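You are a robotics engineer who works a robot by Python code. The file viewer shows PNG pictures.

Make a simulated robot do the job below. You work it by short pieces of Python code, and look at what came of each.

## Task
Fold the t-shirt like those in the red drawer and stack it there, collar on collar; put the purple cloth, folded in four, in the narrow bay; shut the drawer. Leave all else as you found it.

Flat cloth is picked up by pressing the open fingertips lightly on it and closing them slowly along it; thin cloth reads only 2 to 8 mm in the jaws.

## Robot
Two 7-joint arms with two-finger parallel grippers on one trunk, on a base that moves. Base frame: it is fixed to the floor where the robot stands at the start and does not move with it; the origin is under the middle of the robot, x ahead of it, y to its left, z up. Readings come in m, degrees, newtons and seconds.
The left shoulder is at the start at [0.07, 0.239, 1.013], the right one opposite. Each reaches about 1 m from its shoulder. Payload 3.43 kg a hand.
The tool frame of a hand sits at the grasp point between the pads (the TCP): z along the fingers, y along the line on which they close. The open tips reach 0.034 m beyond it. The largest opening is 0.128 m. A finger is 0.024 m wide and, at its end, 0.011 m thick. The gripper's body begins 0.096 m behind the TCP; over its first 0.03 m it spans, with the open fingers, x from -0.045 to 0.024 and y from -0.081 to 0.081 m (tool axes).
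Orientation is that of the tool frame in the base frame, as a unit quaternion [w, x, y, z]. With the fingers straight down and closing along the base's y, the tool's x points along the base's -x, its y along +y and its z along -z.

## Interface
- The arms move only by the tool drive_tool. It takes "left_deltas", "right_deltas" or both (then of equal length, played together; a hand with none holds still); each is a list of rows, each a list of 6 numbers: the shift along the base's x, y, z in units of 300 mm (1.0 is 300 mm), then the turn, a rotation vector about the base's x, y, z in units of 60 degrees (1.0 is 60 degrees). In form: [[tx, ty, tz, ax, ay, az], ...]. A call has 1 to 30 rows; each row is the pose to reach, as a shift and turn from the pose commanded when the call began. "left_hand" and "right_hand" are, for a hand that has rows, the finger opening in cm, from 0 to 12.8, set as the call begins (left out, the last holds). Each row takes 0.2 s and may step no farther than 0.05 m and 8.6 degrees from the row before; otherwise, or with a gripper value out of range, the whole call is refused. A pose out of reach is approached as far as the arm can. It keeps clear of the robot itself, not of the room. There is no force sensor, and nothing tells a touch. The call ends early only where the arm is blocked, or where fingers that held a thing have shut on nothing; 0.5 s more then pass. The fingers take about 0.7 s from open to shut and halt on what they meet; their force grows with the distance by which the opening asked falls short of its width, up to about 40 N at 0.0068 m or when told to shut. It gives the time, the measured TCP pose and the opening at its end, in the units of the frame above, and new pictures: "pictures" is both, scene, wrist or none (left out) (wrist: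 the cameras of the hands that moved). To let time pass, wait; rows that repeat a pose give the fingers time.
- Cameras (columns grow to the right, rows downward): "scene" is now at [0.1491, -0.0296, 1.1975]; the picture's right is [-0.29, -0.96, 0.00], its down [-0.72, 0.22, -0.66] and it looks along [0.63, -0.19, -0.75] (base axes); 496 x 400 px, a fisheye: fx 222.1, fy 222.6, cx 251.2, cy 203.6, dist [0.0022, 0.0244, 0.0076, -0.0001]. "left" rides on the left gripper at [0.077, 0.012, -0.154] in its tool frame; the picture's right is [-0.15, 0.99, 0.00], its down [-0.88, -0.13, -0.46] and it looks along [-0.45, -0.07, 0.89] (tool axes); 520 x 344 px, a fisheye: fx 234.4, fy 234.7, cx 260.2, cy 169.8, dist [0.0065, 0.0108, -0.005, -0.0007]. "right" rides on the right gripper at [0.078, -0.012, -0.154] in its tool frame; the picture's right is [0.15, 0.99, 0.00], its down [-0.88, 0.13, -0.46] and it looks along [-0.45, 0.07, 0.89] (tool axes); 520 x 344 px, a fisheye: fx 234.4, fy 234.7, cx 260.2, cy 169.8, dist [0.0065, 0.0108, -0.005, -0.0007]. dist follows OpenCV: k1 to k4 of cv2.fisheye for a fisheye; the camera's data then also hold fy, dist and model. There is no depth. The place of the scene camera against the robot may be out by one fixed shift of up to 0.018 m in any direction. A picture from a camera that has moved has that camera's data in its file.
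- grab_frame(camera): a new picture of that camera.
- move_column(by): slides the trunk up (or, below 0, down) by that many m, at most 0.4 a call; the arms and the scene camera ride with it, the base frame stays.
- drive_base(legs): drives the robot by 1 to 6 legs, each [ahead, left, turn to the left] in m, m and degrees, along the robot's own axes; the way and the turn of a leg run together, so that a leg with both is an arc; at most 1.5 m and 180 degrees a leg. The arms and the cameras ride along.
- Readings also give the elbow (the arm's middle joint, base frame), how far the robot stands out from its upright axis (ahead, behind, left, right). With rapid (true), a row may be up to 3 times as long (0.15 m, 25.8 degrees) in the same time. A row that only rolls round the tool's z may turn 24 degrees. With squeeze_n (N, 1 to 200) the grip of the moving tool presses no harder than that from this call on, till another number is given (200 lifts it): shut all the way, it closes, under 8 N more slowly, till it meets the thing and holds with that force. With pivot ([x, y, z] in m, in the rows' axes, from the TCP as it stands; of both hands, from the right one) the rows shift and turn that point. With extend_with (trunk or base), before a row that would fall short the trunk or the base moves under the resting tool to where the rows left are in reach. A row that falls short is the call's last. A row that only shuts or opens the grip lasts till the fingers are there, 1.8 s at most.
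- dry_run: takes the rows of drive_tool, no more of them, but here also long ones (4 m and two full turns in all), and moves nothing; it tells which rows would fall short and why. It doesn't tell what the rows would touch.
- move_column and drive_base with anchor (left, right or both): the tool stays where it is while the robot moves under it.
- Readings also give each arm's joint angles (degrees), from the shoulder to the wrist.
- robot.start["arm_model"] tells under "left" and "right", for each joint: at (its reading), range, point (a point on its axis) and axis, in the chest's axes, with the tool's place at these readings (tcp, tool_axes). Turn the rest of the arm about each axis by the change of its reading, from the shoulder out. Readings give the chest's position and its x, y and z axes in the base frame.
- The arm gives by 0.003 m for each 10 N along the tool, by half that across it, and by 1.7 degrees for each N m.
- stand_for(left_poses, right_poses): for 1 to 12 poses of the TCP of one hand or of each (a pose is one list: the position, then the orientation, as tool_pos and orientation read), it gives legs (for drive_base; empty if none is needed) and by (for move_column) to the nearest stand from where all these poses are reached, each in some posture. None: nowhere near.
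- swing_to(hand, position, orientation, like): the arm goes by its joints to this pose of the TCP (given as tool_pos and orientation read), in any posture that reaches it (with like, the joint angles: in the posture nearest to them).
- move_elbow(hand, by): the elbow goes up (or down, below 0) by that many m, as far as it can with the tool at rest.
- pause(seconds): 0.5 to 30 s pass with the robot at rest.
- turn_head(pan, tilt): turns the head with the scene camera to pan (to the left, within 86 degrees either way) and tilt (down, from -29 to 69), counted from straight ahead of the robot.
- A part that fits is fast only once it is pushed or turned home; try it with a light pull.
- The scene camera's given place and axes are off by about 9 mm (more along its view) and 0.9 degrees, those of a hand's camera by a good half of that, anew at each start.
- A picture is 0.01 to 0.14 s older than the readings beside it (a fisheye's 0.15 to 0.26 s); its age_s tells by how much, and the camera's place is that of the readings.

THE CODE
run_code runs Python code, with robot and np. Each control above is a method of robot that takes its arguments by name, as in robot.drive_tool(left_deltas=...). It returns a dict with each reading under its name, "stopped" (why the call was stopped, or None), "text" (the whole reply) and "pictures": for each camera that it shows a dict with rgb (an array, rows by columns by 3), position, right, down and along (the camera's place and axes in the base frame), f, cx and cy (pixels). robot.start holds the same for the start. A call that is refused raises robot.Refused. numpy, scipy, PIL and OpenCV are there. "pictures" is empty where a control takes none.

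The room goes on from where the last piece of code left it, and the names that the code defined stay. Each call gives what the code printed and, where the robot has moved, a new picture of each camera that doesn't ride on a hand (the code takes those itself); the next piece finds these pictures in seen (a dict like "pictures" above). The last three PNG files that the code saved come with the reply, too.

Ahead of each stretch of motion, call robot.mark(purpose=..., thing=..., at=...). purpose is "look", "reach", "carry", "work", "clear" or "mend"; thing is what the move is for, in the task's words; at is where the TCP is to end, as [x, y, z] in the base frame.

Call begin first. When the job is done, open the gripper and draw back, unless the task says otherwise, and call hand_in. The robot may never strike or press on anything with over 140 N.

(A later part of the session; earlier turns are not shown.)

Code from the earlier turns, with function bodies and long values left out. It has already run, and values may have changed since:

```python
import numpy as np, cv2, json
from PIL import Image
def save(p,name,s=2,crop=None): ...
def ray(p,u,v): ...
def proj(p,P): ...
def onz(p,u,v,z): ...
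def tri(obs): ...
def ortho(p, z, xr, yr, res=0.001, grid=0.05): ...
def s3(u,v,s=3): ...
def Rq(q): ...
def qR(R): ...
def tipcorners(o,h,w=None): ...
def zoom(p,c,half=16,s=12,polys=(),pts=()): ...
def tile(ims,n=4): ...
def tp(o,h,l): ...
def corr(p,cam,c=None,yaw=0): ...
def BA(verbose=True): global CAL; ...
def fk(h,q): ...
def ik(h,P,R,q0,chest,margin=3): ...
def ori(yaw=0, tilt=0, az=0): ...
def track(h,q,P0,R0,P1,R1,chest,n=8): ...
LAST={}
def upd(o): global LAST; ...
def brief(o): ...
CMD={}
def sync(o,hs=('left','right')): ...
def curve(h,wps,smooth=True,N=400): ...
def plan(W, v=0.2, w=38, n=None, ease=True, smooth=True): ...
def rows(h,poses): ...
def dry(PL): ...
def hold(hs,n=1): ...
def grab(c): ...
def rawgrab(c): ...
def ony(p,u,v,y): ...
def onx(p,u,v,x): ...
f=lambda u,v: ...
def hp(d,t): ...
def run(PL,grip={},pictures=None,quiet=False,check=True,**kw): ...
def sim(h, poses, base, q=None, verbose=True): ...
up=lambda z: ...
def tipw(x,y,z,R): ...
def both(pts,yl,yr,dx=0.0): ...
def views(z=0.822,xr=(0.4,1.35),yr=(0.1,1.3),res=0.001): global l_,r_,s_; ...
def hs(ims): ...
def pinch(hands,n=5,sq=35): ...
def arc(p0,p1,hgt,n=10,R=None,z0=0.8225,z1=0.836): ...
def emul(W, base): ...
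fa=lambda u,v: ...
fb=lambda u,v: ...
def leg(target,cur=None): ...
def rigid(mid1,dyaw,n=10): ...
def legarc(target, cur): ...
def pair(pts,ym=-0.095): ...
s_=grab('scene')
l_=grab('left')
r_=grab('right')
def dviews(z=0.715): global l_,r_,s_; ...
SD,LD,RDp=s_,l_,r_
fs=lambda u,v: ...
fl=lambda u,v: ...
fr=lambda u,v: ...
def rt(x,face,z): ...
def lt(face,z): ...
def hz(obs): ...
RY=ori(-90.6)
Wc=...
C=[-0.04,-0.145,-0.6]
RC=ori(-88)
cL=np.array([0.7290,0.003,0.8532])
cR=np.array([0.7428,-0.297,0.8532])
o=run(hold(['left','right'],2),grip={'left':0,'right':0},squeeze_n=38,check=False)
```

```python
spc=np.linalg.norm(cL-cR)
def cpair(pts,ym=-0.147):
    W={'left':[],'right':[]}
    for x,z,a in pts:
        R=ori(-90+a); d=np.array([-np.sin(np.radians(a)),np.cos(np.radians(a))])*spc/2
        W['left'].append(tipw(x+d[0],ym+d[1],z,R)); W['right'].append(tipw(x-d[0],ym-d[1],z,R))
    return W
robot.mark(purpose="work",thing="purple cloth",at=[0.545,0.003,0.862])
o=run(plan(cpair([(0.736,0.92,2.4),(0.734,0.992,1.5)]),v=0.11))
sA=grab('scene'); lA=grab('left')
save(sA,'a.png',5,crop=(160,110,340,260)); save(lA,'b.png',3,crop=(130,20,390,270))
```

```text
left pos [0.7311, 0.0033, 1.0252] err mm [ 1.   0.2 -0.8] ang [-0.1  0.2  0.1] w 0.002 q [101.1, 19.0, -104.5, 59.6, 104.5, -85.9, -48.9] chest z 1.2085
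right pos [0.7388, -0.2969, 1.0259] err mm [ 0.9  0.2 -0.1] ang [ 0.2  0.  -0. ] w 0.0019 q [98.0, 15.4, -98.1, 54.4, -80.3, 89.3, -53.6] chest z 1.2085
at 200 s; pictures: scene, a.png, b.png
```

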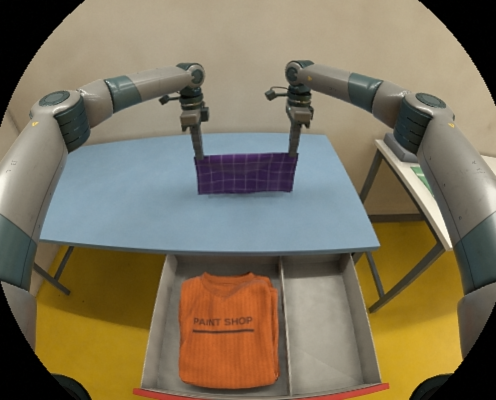

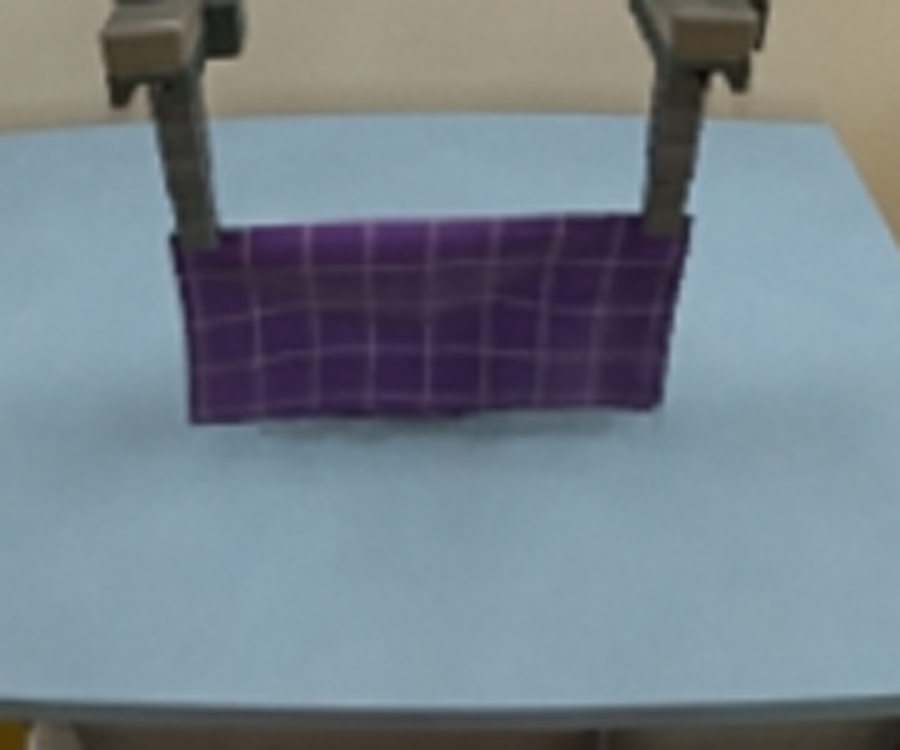

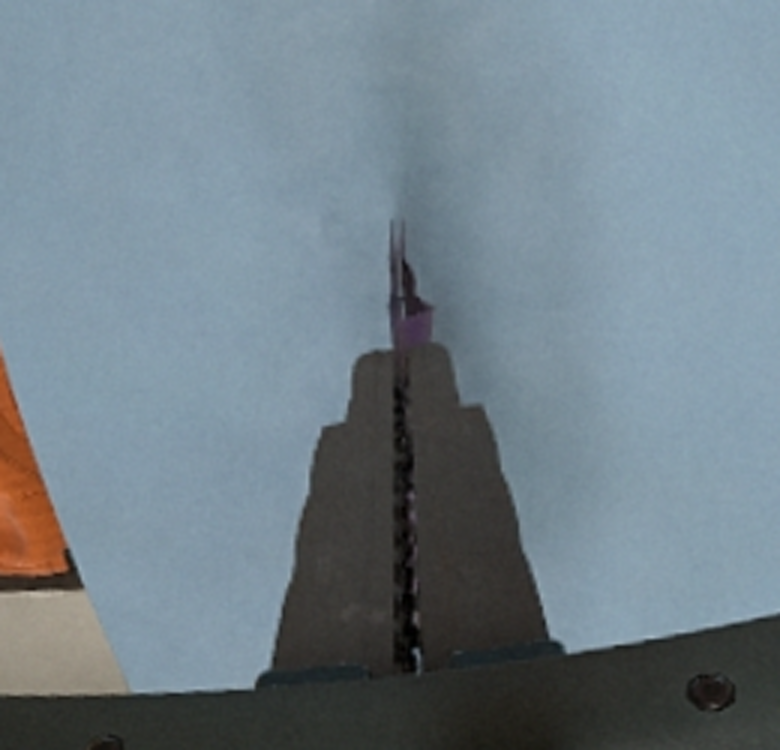

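```python
import inspect
print({h:(np.round(CMD[h][0],4)) for h in CMD})
s_=grab('scene'); l_=grab('left'); r_=grab('right')
save(s_,'s.png',2); save(l_,'l.png',2); save(r_,'r.png',2)
```

```text
{'left': array([0.7301, 0.0031, 1.026 ]), 'right': array([ 0.7379, -0.2971,  1.026 ])}
at 200 s; pictures: s.png, l.png, r.png
```

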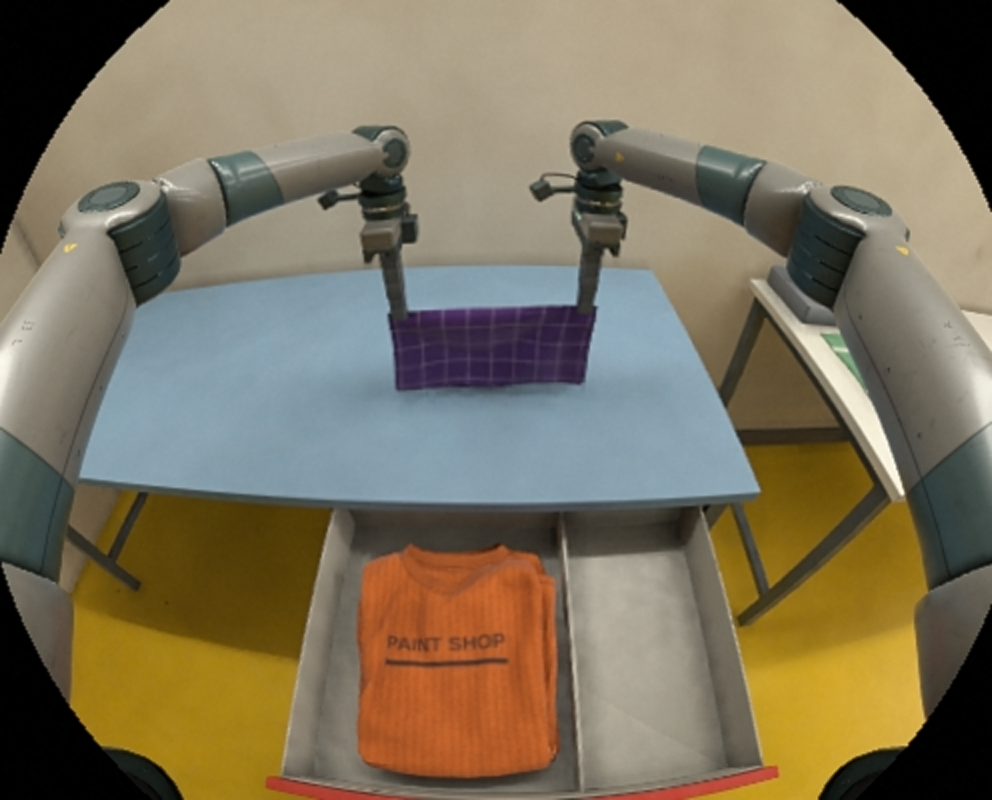

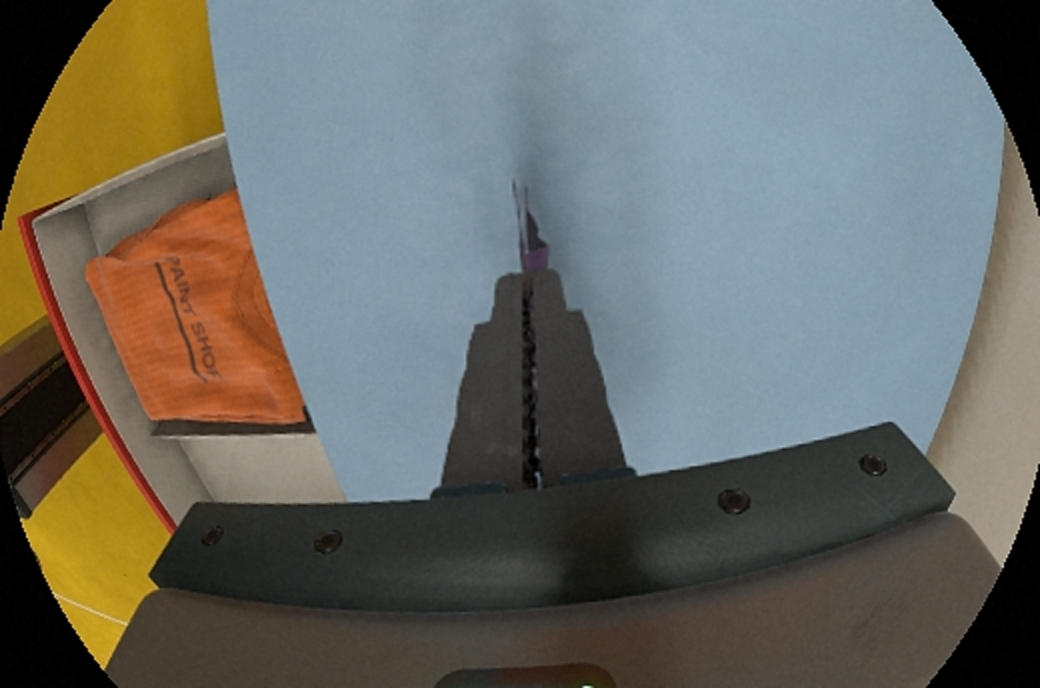

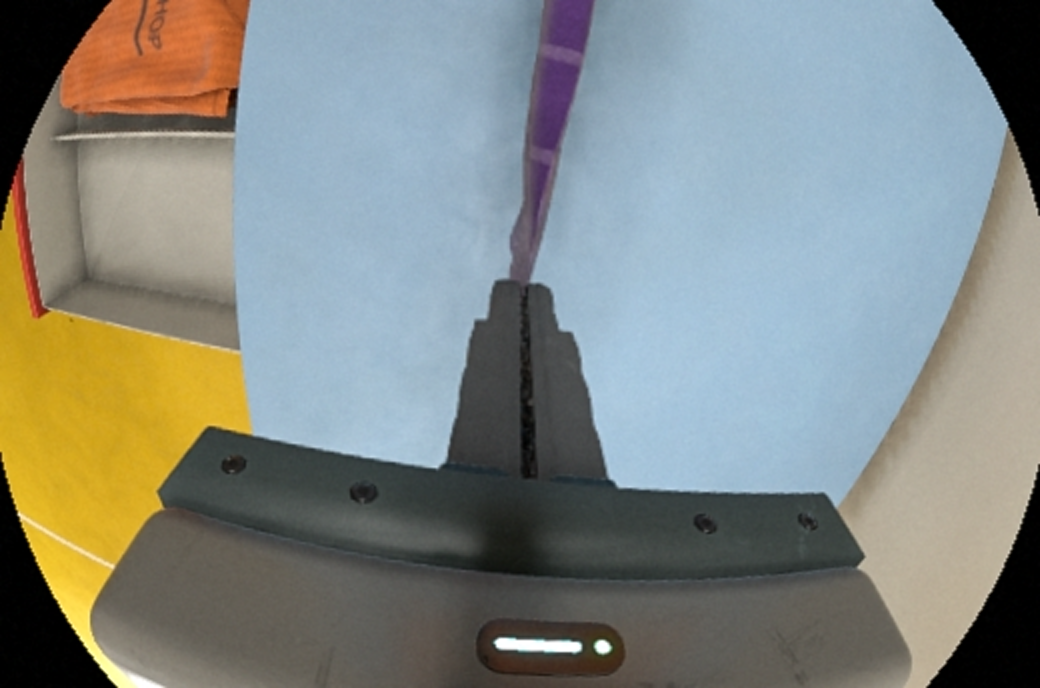

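```python
def cpair2(pts,ym=-0.147):
    W={'left':[],'right':[]}
    for x,z,a,t in pts:
        R=ori(-90+a,t,a); d=np.array([-np.sin(np.radians(a)),np.cos(np.radians(a))])*spc/2
        W['left'].append(tipw(x+d[0],ym+d[1],z,R)); W['right'].append(tipw(x-d[0],ym-d[1],z,R))
    return W
print(spc)
W=cpair2([(0.722,0.973,0.8,2),(0.665,0.925,0,12),(0.595,0.866,-0.6,23),(0.553,0.8365,-0.6,30)])
PL=plan(W,v=0.12)
print(len(PL['left']),dry(PL))
robot.mark(purpose='work',thing='purple cloth',at=[float(x) for x in W['left'][-1][0]])
o=run(PL)
views(0.822,(0.4,0.9),(-0.45,0.15),0.0007)
```

```text
0.3003172322728085
DRY 13 every row is in reach
13 {'stopped': None, 'text': 'every row is in reach', 'every row is in reach': '', 'pictures': {}}
left pos [0.5377, 0.0037, 0.8657] err mm [ 0.1  0.4 -0.2] ang [0.1 0.2 0.2] w 0.002 q [92.3, 36.2, -117.9, 126.0, 43.5, -72.1, 13.8] chest z 1.2089
right pos [0.5348, -0.2965, 0.8667] err mm [0.4 0.5 0.8] ang [-0.1  0.2  0.1] w 0.0019 q [87.4, 34.9, -111.2, 125.1, -136.2, 76.7, 10.9] chest z 1.2089
at 204 s; pictures: scene, s.png, o2.png, lr.png
```

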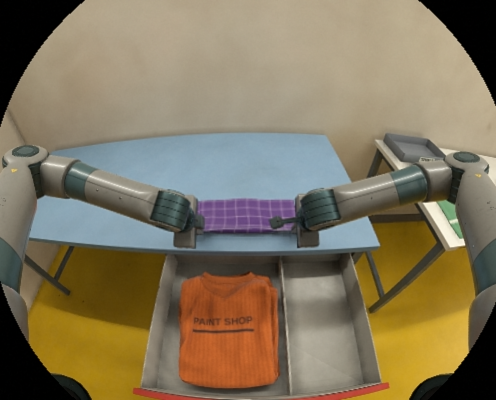

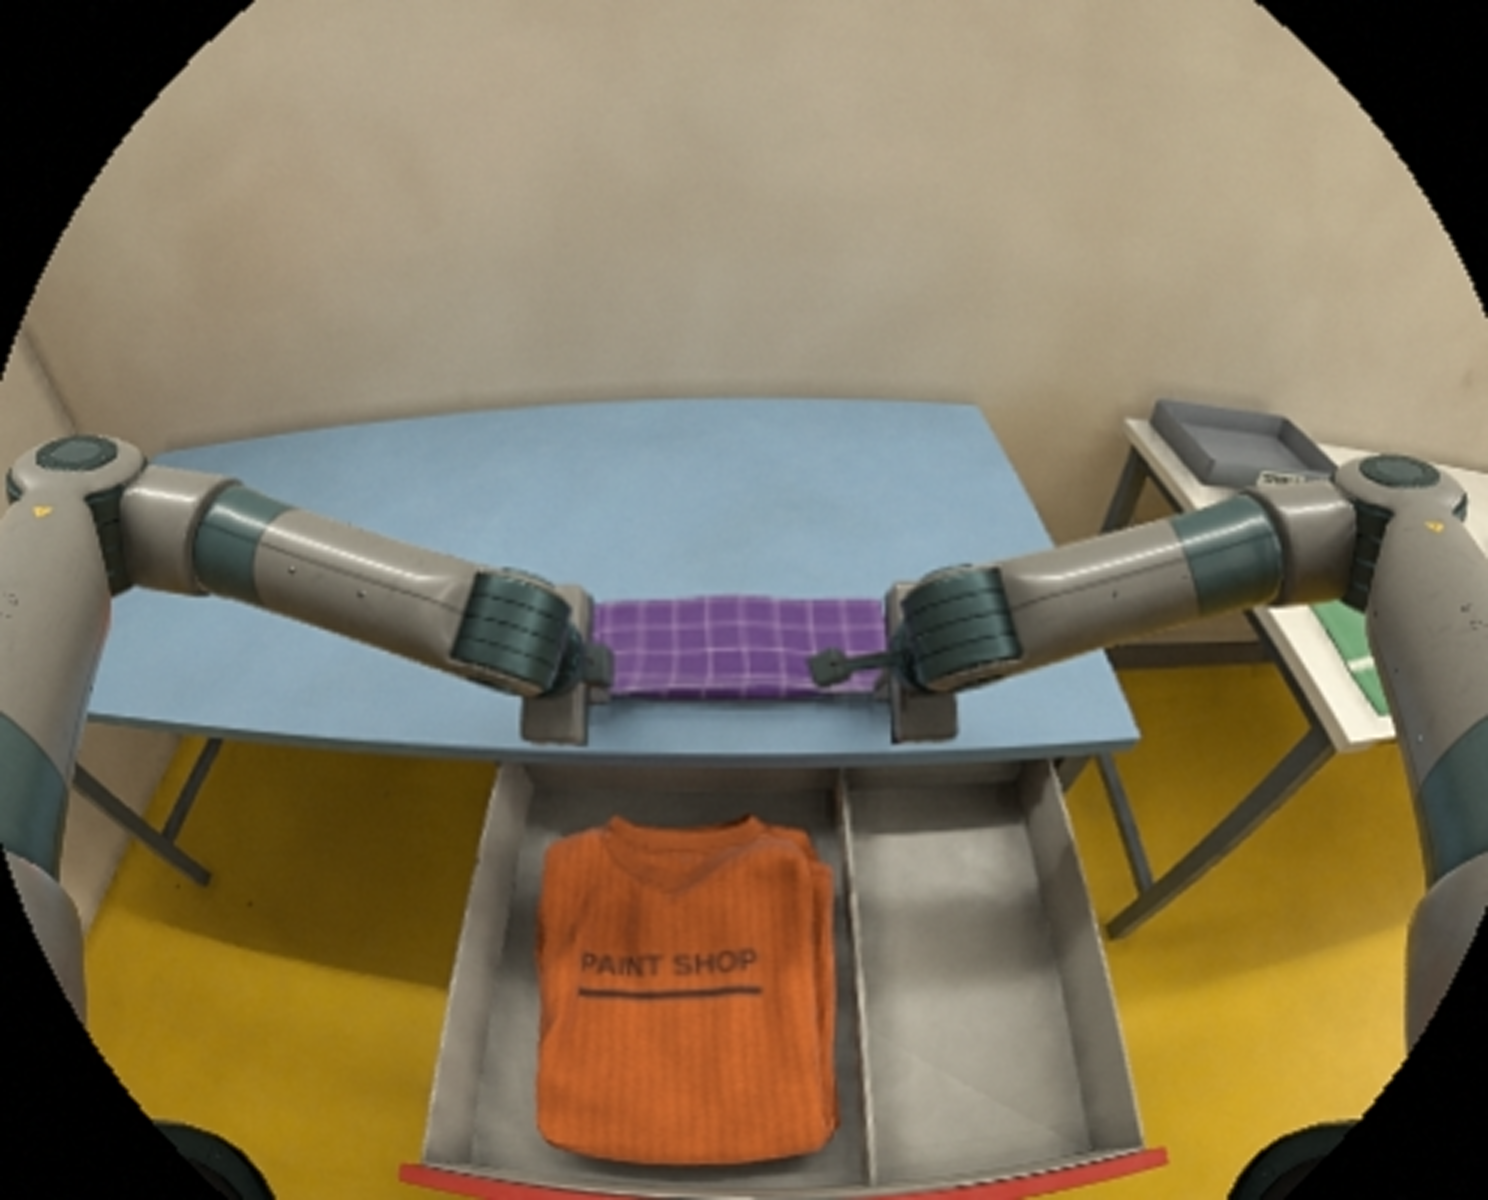

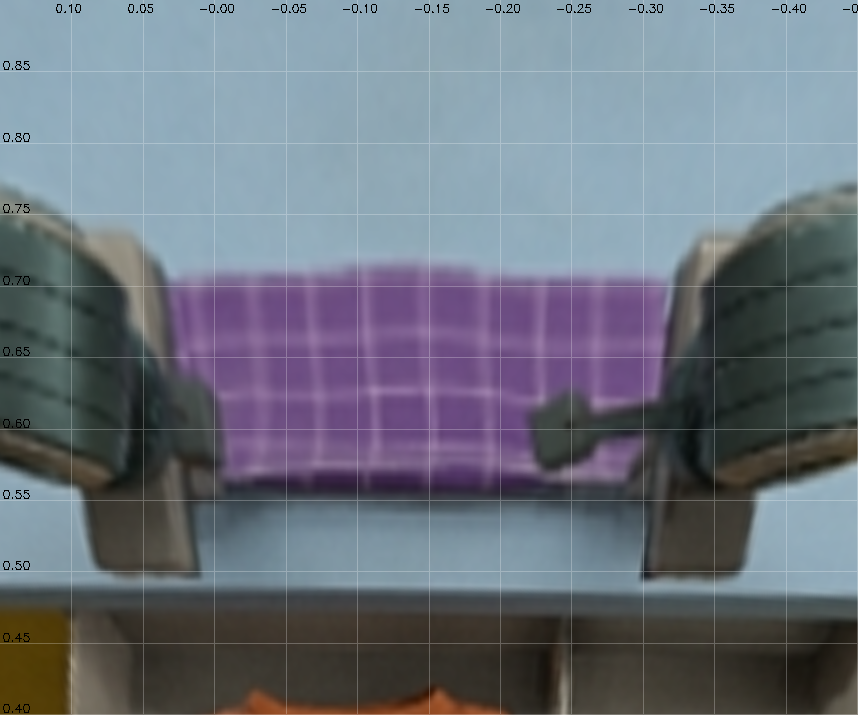

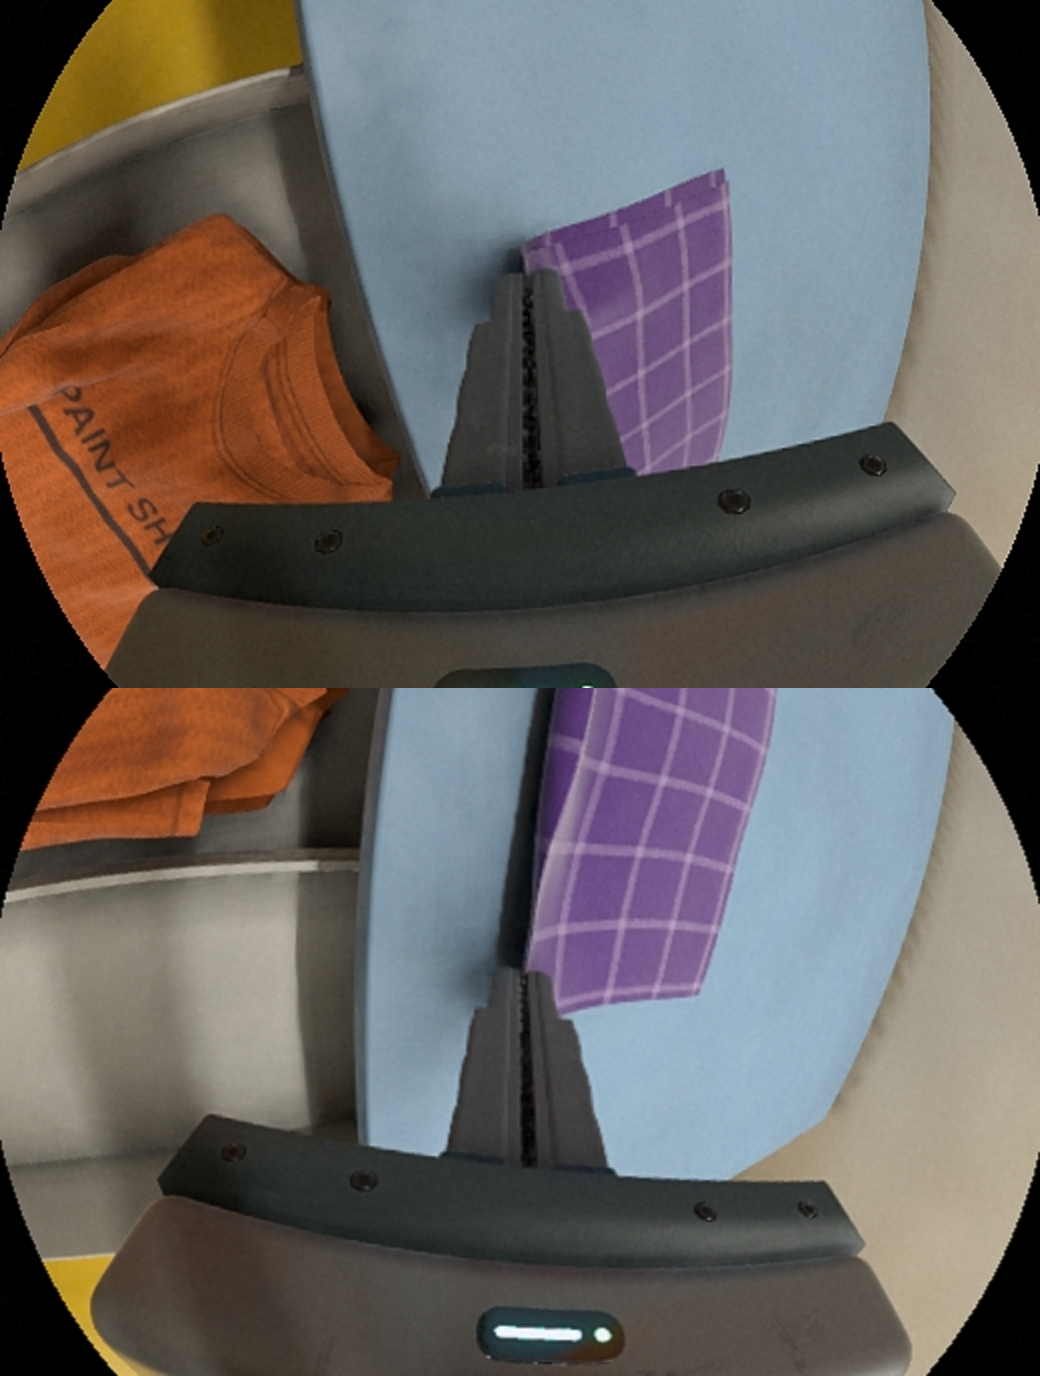

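```python
W={}
for h,yaw in(('left',-70),('right',-110)):
    P,R=CMD[h]
    W[h]=[(P+np.array([-0.022,0,0.022]),R),(P+np.array([-0.015 if h=='left' else 0.01,0,0.075]),ori(yaw,14,0))]
PL=plan(W,v=0.16)
PL={h:[CMD[h]]*2+PL[h] for h in PL}
robot.mark(purpose='clear',thing='purple cloth',at=[float(x) for x in W['left'][-1][0]])
o=run(PL,grip={'left':2.6,'right':2.6})
views(0.822,(0.4,0.9),(-0.45,0.15),0.0007)
```

```text
left pos [0.5228, 0.0037, 0.9411] err mm [0.2 0.4 0.2] ang [ 0.2 -0.1  0.2] w 0.0262 q [100.0, 37.8, -109.1, 121.9, 75.2, -74.0, 17.6] chest z 1.208
right pos [0.5443, -0.2965, 0.9412] err mm [-0.1  0.5  0.3] ang [ 0.1 -0.1  0.1] w 0.0258 q [94.0, 35.6, -101.1, 116.6, -105.5, 78.5, 12.7] chest z 1.208
at 206 s; pictures: scene, s.png, o2.png, lr.png
```

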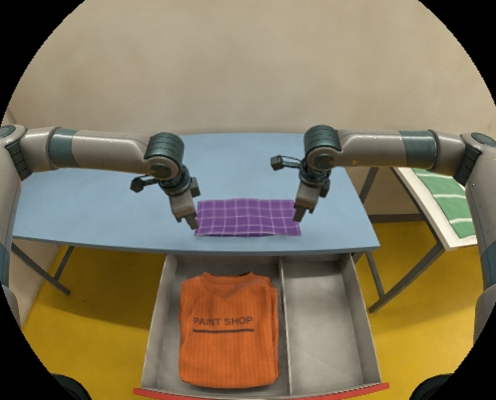

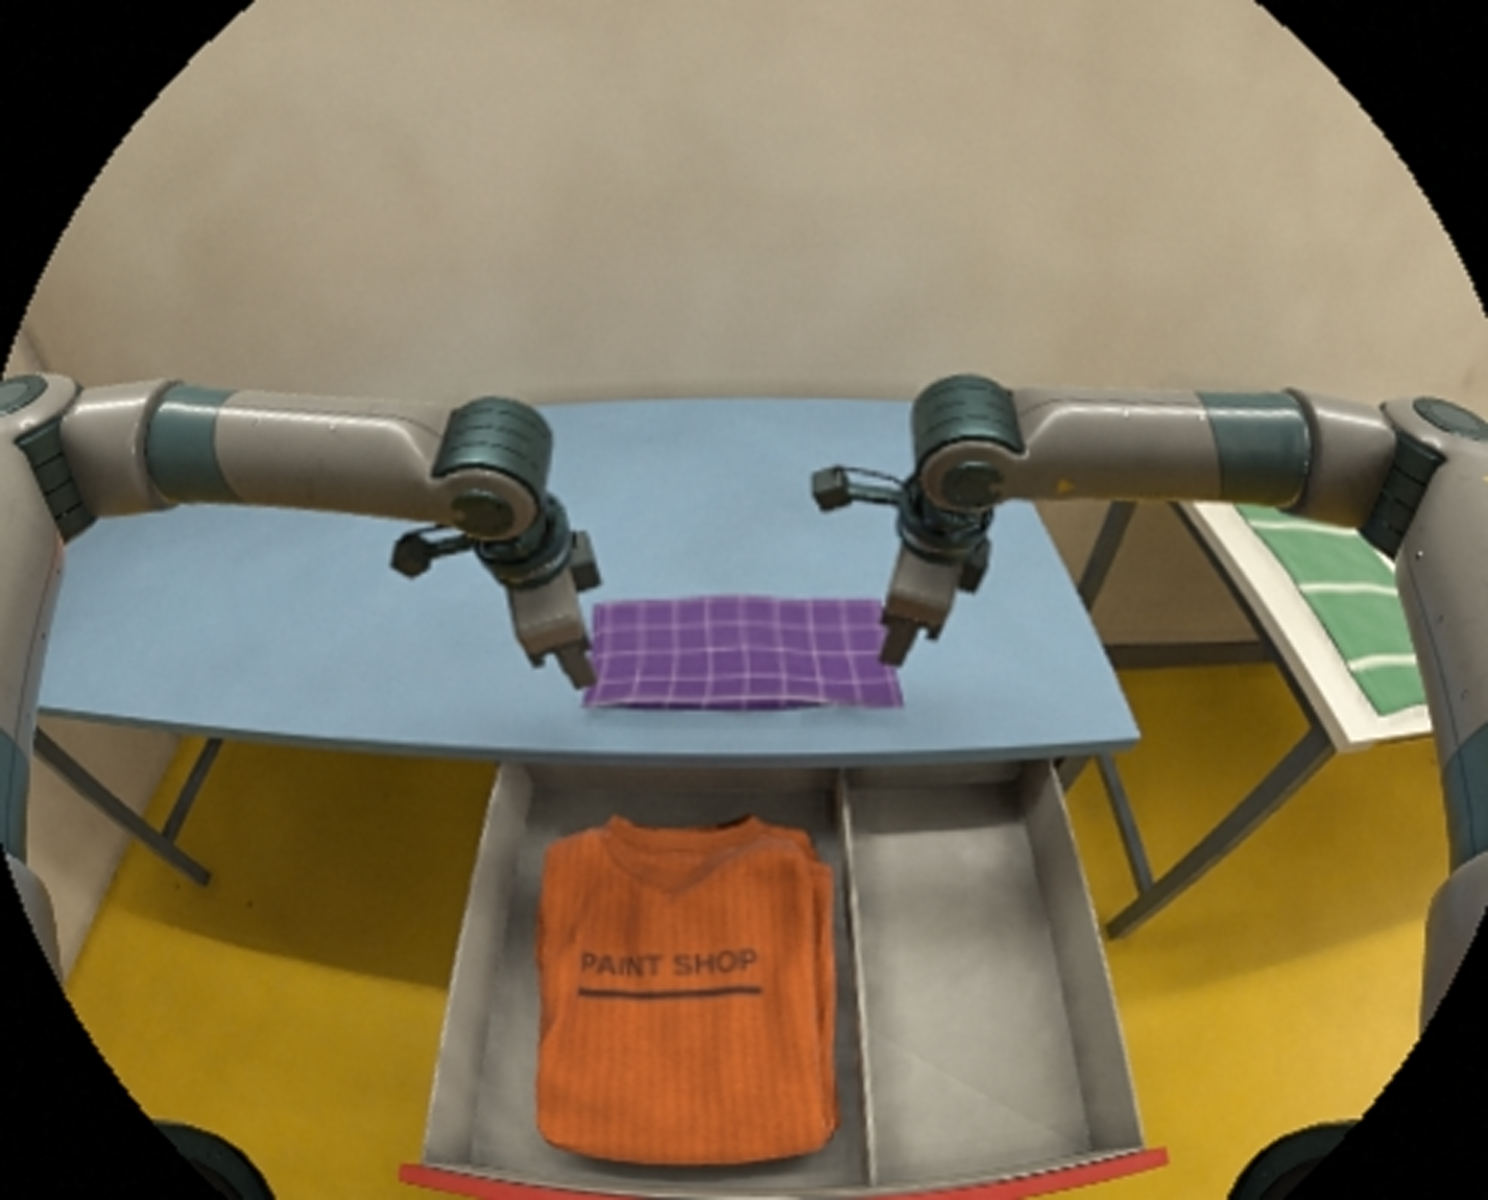

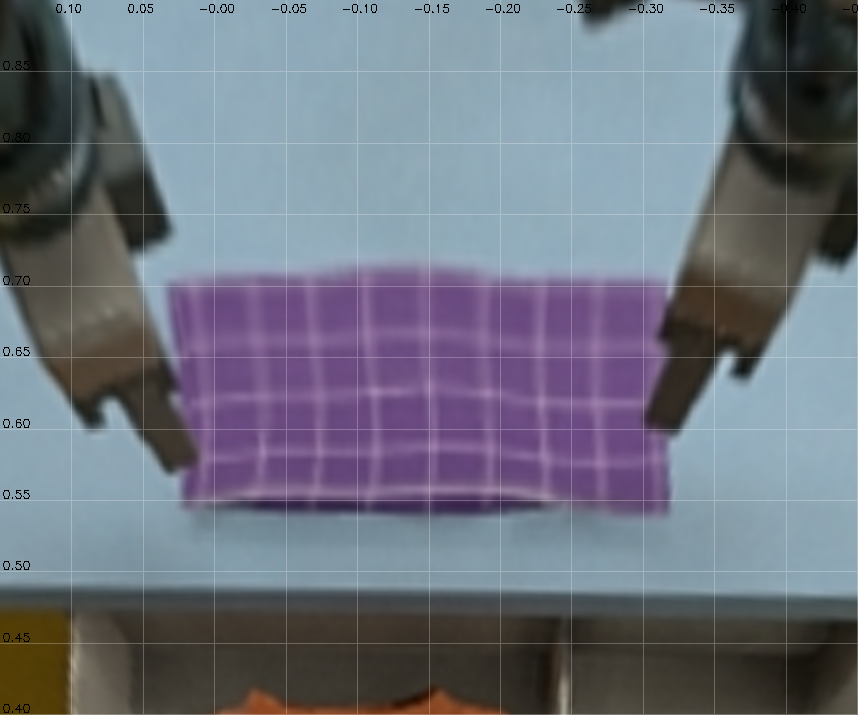

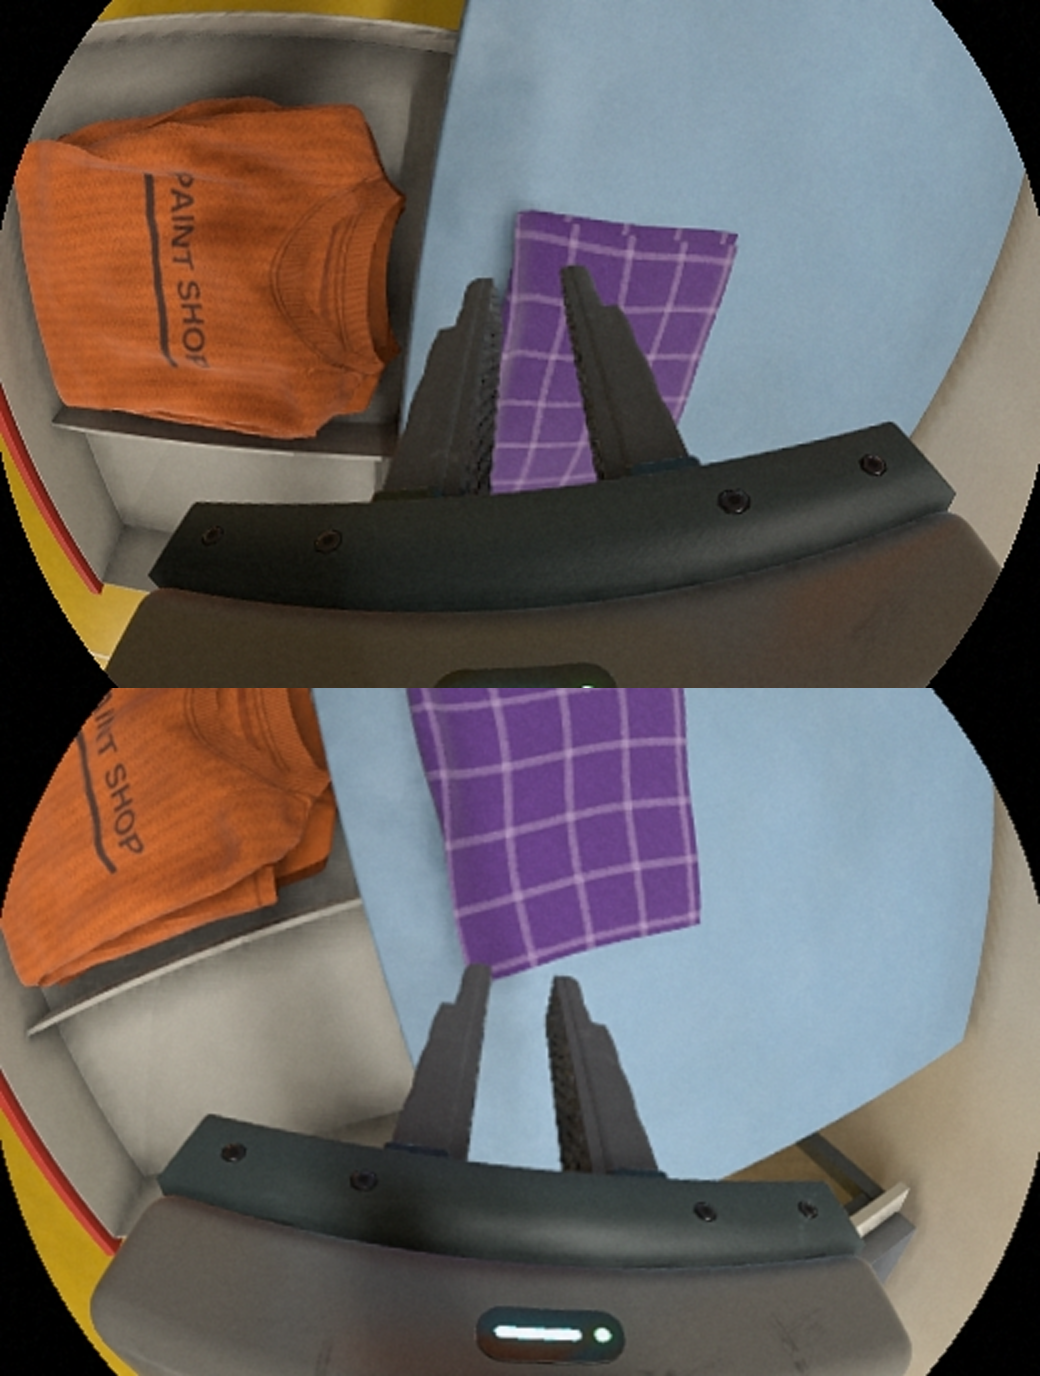

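```python
a=[ortho(p,0.823,(0.5,0.76),(-0.36,0.07),0.0005) for p in (l_,r_)]
Image.fromarray(np.vstack(a)).save('o.png')
yc=-0.146
W={'left':[(np.array([0.545,-0.06,0.925]),ori(-35,6,0)),(np.array([0.562,yc,0.895]),ori(-0.5))],
   'right':[(np.array([0.65,-0.25,0.925]),ori(-150,5,0)),(np.array([0.694,yc-0.001,0.895]),ori(-180.5))]}
PL=plan(W,v=0.18,w=40)
print(len(PL['left']),dry(PL)['text'])
```

```text
DRY 11 every row is in reach
11 every row is in reach
at 206 s; pictures: scene, o.png
```

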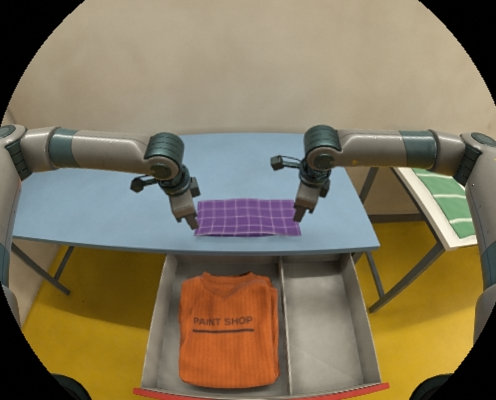

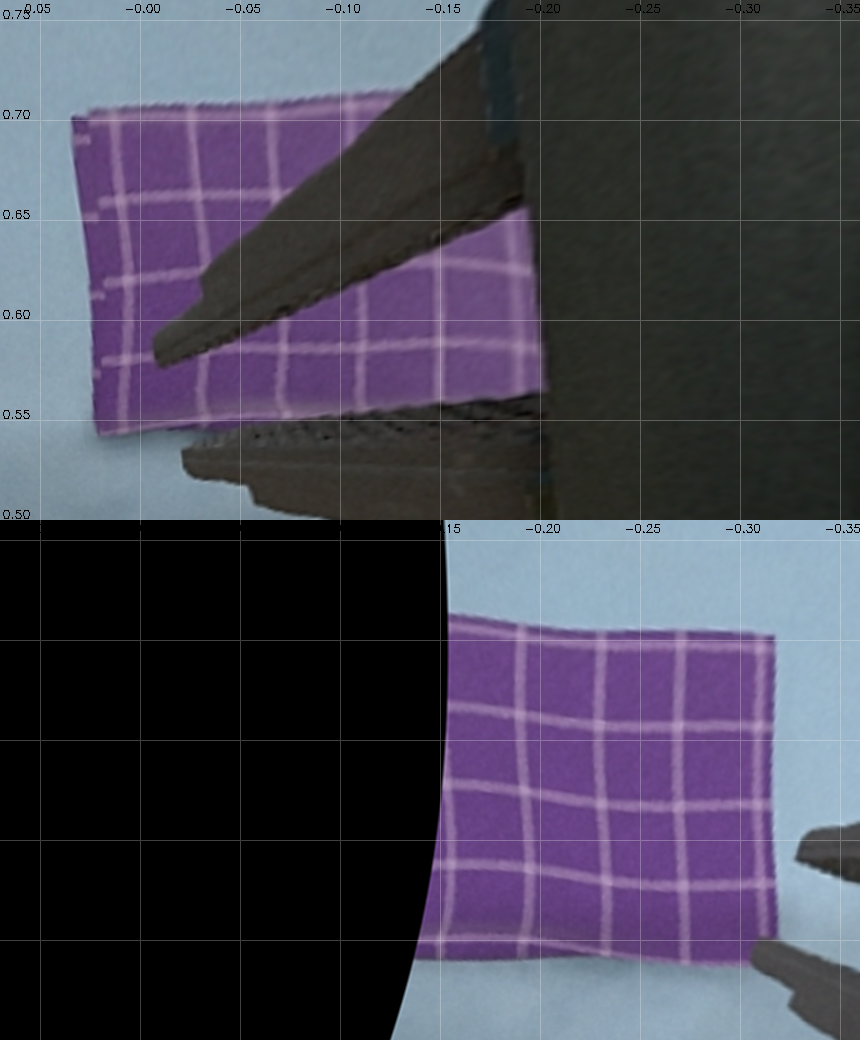

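```python
W={'left':[(np.array([0.545,-0.06,0.925]),ori(-35,6,0)),(np.array([0.562,-0.1475,0.885]),ori(0))],
   'right':[(np.array([0.65,-0.25,0.925]),ori(-150,5,0)),(np.array([0.691,-0.1455,0.885]),ori(-180))]}
PL=plan(W,v=0.18,w=40)
# test the whole sequence too
Wt={h:W[h]+[(W[h][-1][0]+[0,0,-0.031],W[h][-1][1]),(W[h][-1][0]+[0,0,0.15],W[h][-1][1])] for h in W}
print(dry(plan(Wt,v=0.2,w=40))['text'])
robot.mark(purpose='reach',thing='purple cloth',at=[0.562,-0.1475,0.8545])
o=run(PL,grip={'left':4.4,'right':4.4})
views(0.823,(0.4,0.9),(-0.45,0.15),0.0007)
a=[ortho(p,0.823,(0.5,0.76),(-0.36,0.07),0.0005) for p in (l_,r_)]
Image.fromarray(np.vstack(a)).save('o.png')
```

```text
DRY 17 every row is in reach
every row is in reach
left pos [0.5618, -0.1472, 0.8849] err mm [-0.2  0.3 -0.1] ang [0.  0.3 0.2] w 0.044 q [89.6, 15.4, -102.9, 92.5, 89.0, -77.0, 78.1] chest z 1.2104
right pos [0.6915, -0.1453, 0.8845] err mm [ 0.5  0.2 -0.5] ang [-0.2 -0.  -0.1] w 0.0439 q [85.2, 3.4, -96.1, 56.2, -90.8, 82.0, 52.5] chest z 1.2104
at 209 s; pictures: scene, o2.png, lr.png, o.png
```

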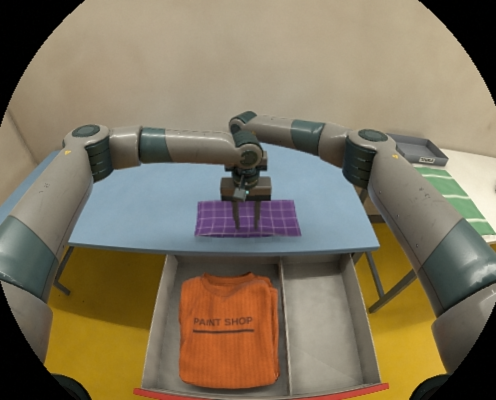

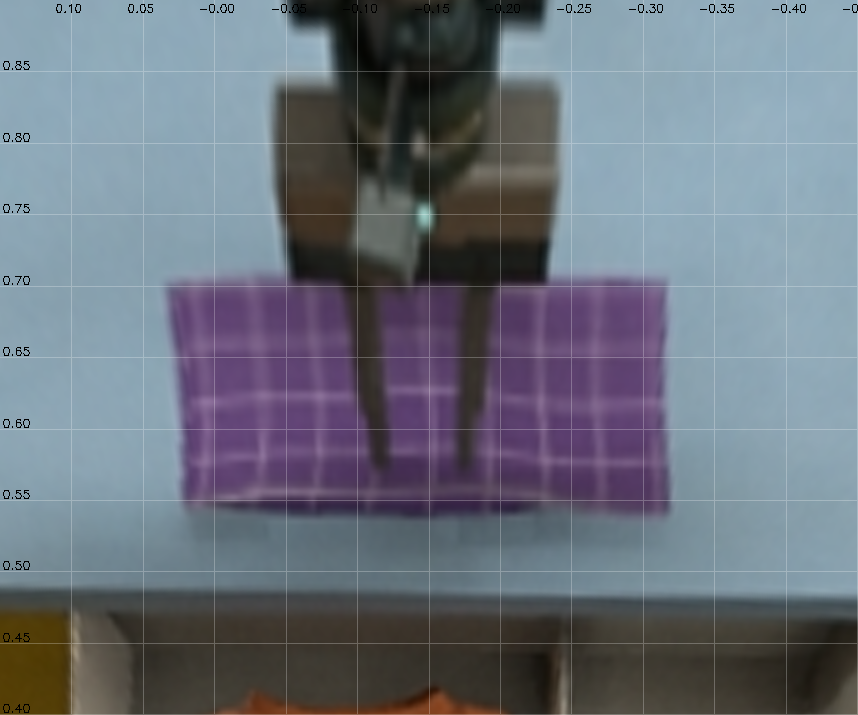

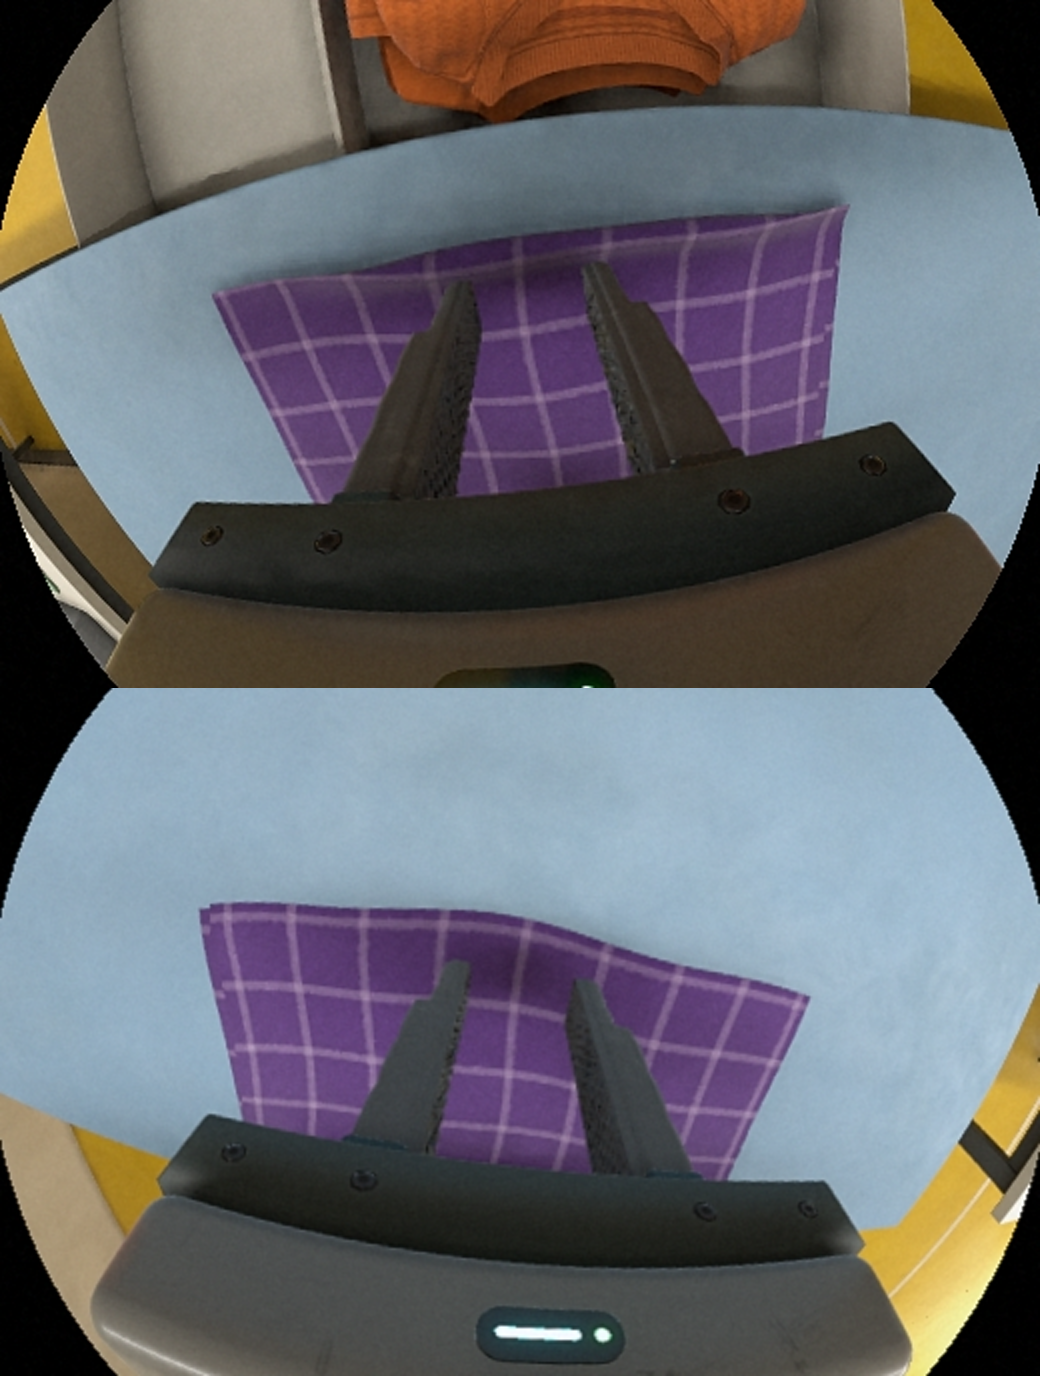

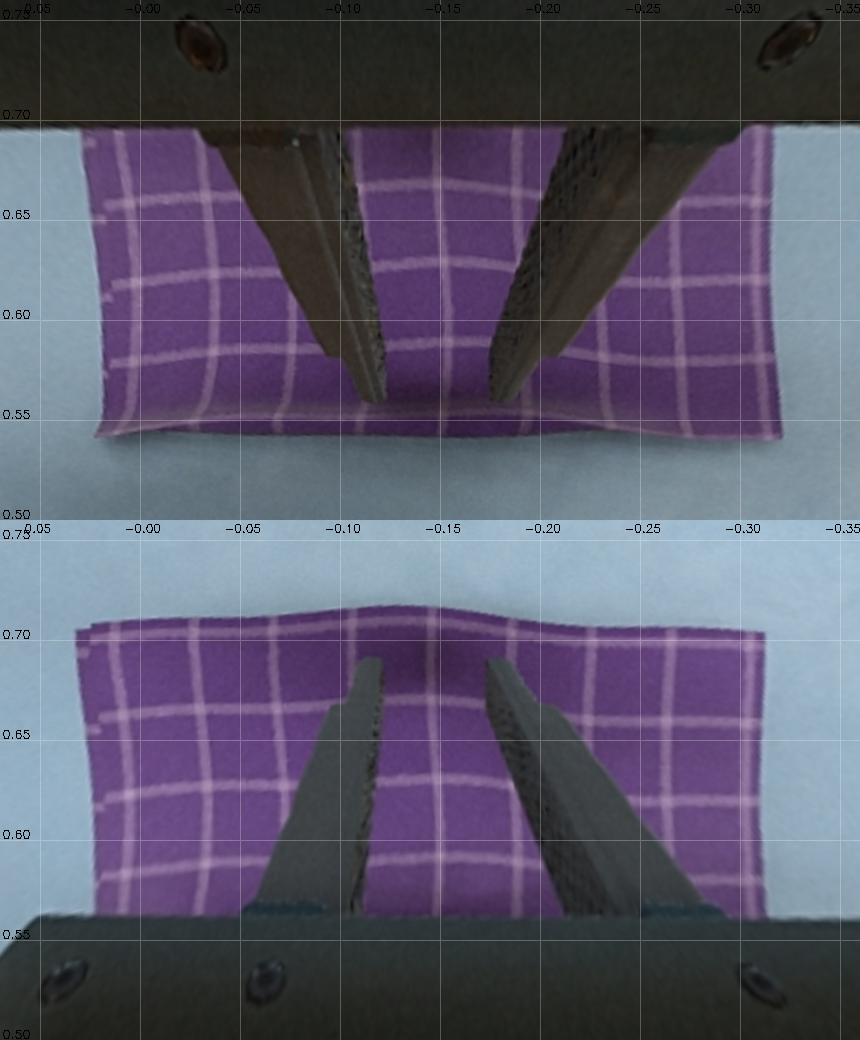

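```python
W={'left':[(np.array([0.562,-0.149,0.8542]),ori(1.5))],'right':[(np.array([0.691,-0.1445,0.8542]),ori(-178.5))]}
o=run(plan(W,v=0.06))
e={h:(np.array(o[h+'_tool_pos'])-CMD[h][0])[2] for h in W}
print(e)
```

```text
left pos [0.5619, -0.1485, 0.8557] err mm [-0.1  0.5  1.5] ang [ 0.  -0.1 -0. ] w 0.044 q [87.9, 14.7, -104.9, 91.4, 87.1, -74.6, 79.6] chest z 1.209
right pos [0.6919, -0.1438, 0.8559] err mm [0.9 0.7 1.7] ang [-0.2  0.1 -0.1] w 0.0439 q [83.1, 2.5, -96.8, 54.0, -91.7, 80.2, 50.0] chest z 1.209
{'left': np.float64(0.0015000000000000568), 'right': np.float64(0.0017000000000000348)}
at 210 s; pictures: scene
```

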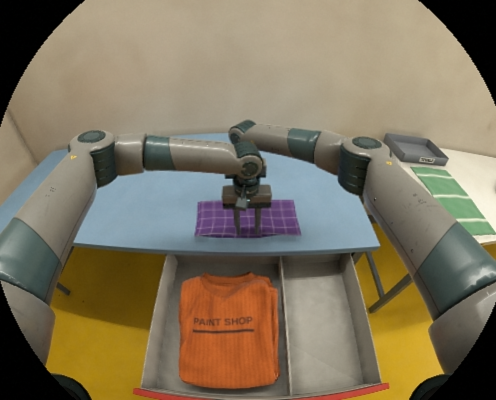

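```python
H=['left','right']
o=run(hold(H,6),grip={'left':0,'right':0},squeeze_n=7,check=False)
o=run(hold(H,2),grip={'left':0,'right':0},squeeze_n=38,check=False)
views(0.823,(0.4,0.9),(-0.45,0.15),0.0007)
```

```text
left pos [0.562, -0.1486, 0.8556] err mm [0.  0.4 1.4] ang [-0.1 -0.1  0.1] w 0.002 q [87.8, 14.8, -104.7, 91.3, 87.1, -74.6, 79.5] chest z 1.2089
right pos [0.6916, -0.1439, 0.8558] err mm [0.6 0.6 1.6] ang [-0.1  0.1  0.2] w 0.002 q [83.0, 2.5, -96.8, 54.0, -91.7, 80.2, 49.7] chest z 1.2089
left pos [0.562, -0.1486, 0.8556] err mm [0.  0.4 1.4] ang [-0.1 -0.   0.1] w 0.002 q [87.8, 14.8, -104.7, 91.3, 87.1, -74.6, 79.5] chest z 1.2089
right pos [0.6917, -0.1437, 0.8558] err mm [0.7 0.8 1.6] ang [-0.2  0.1 -0.2] w 0.0019 q [83.0, 2.4, -96.8, 53.8, -91.7, 80.2, 50.0] chest z 1.2089
at 215 s; pictures: scene, s.png, o2.png, lr.png
```

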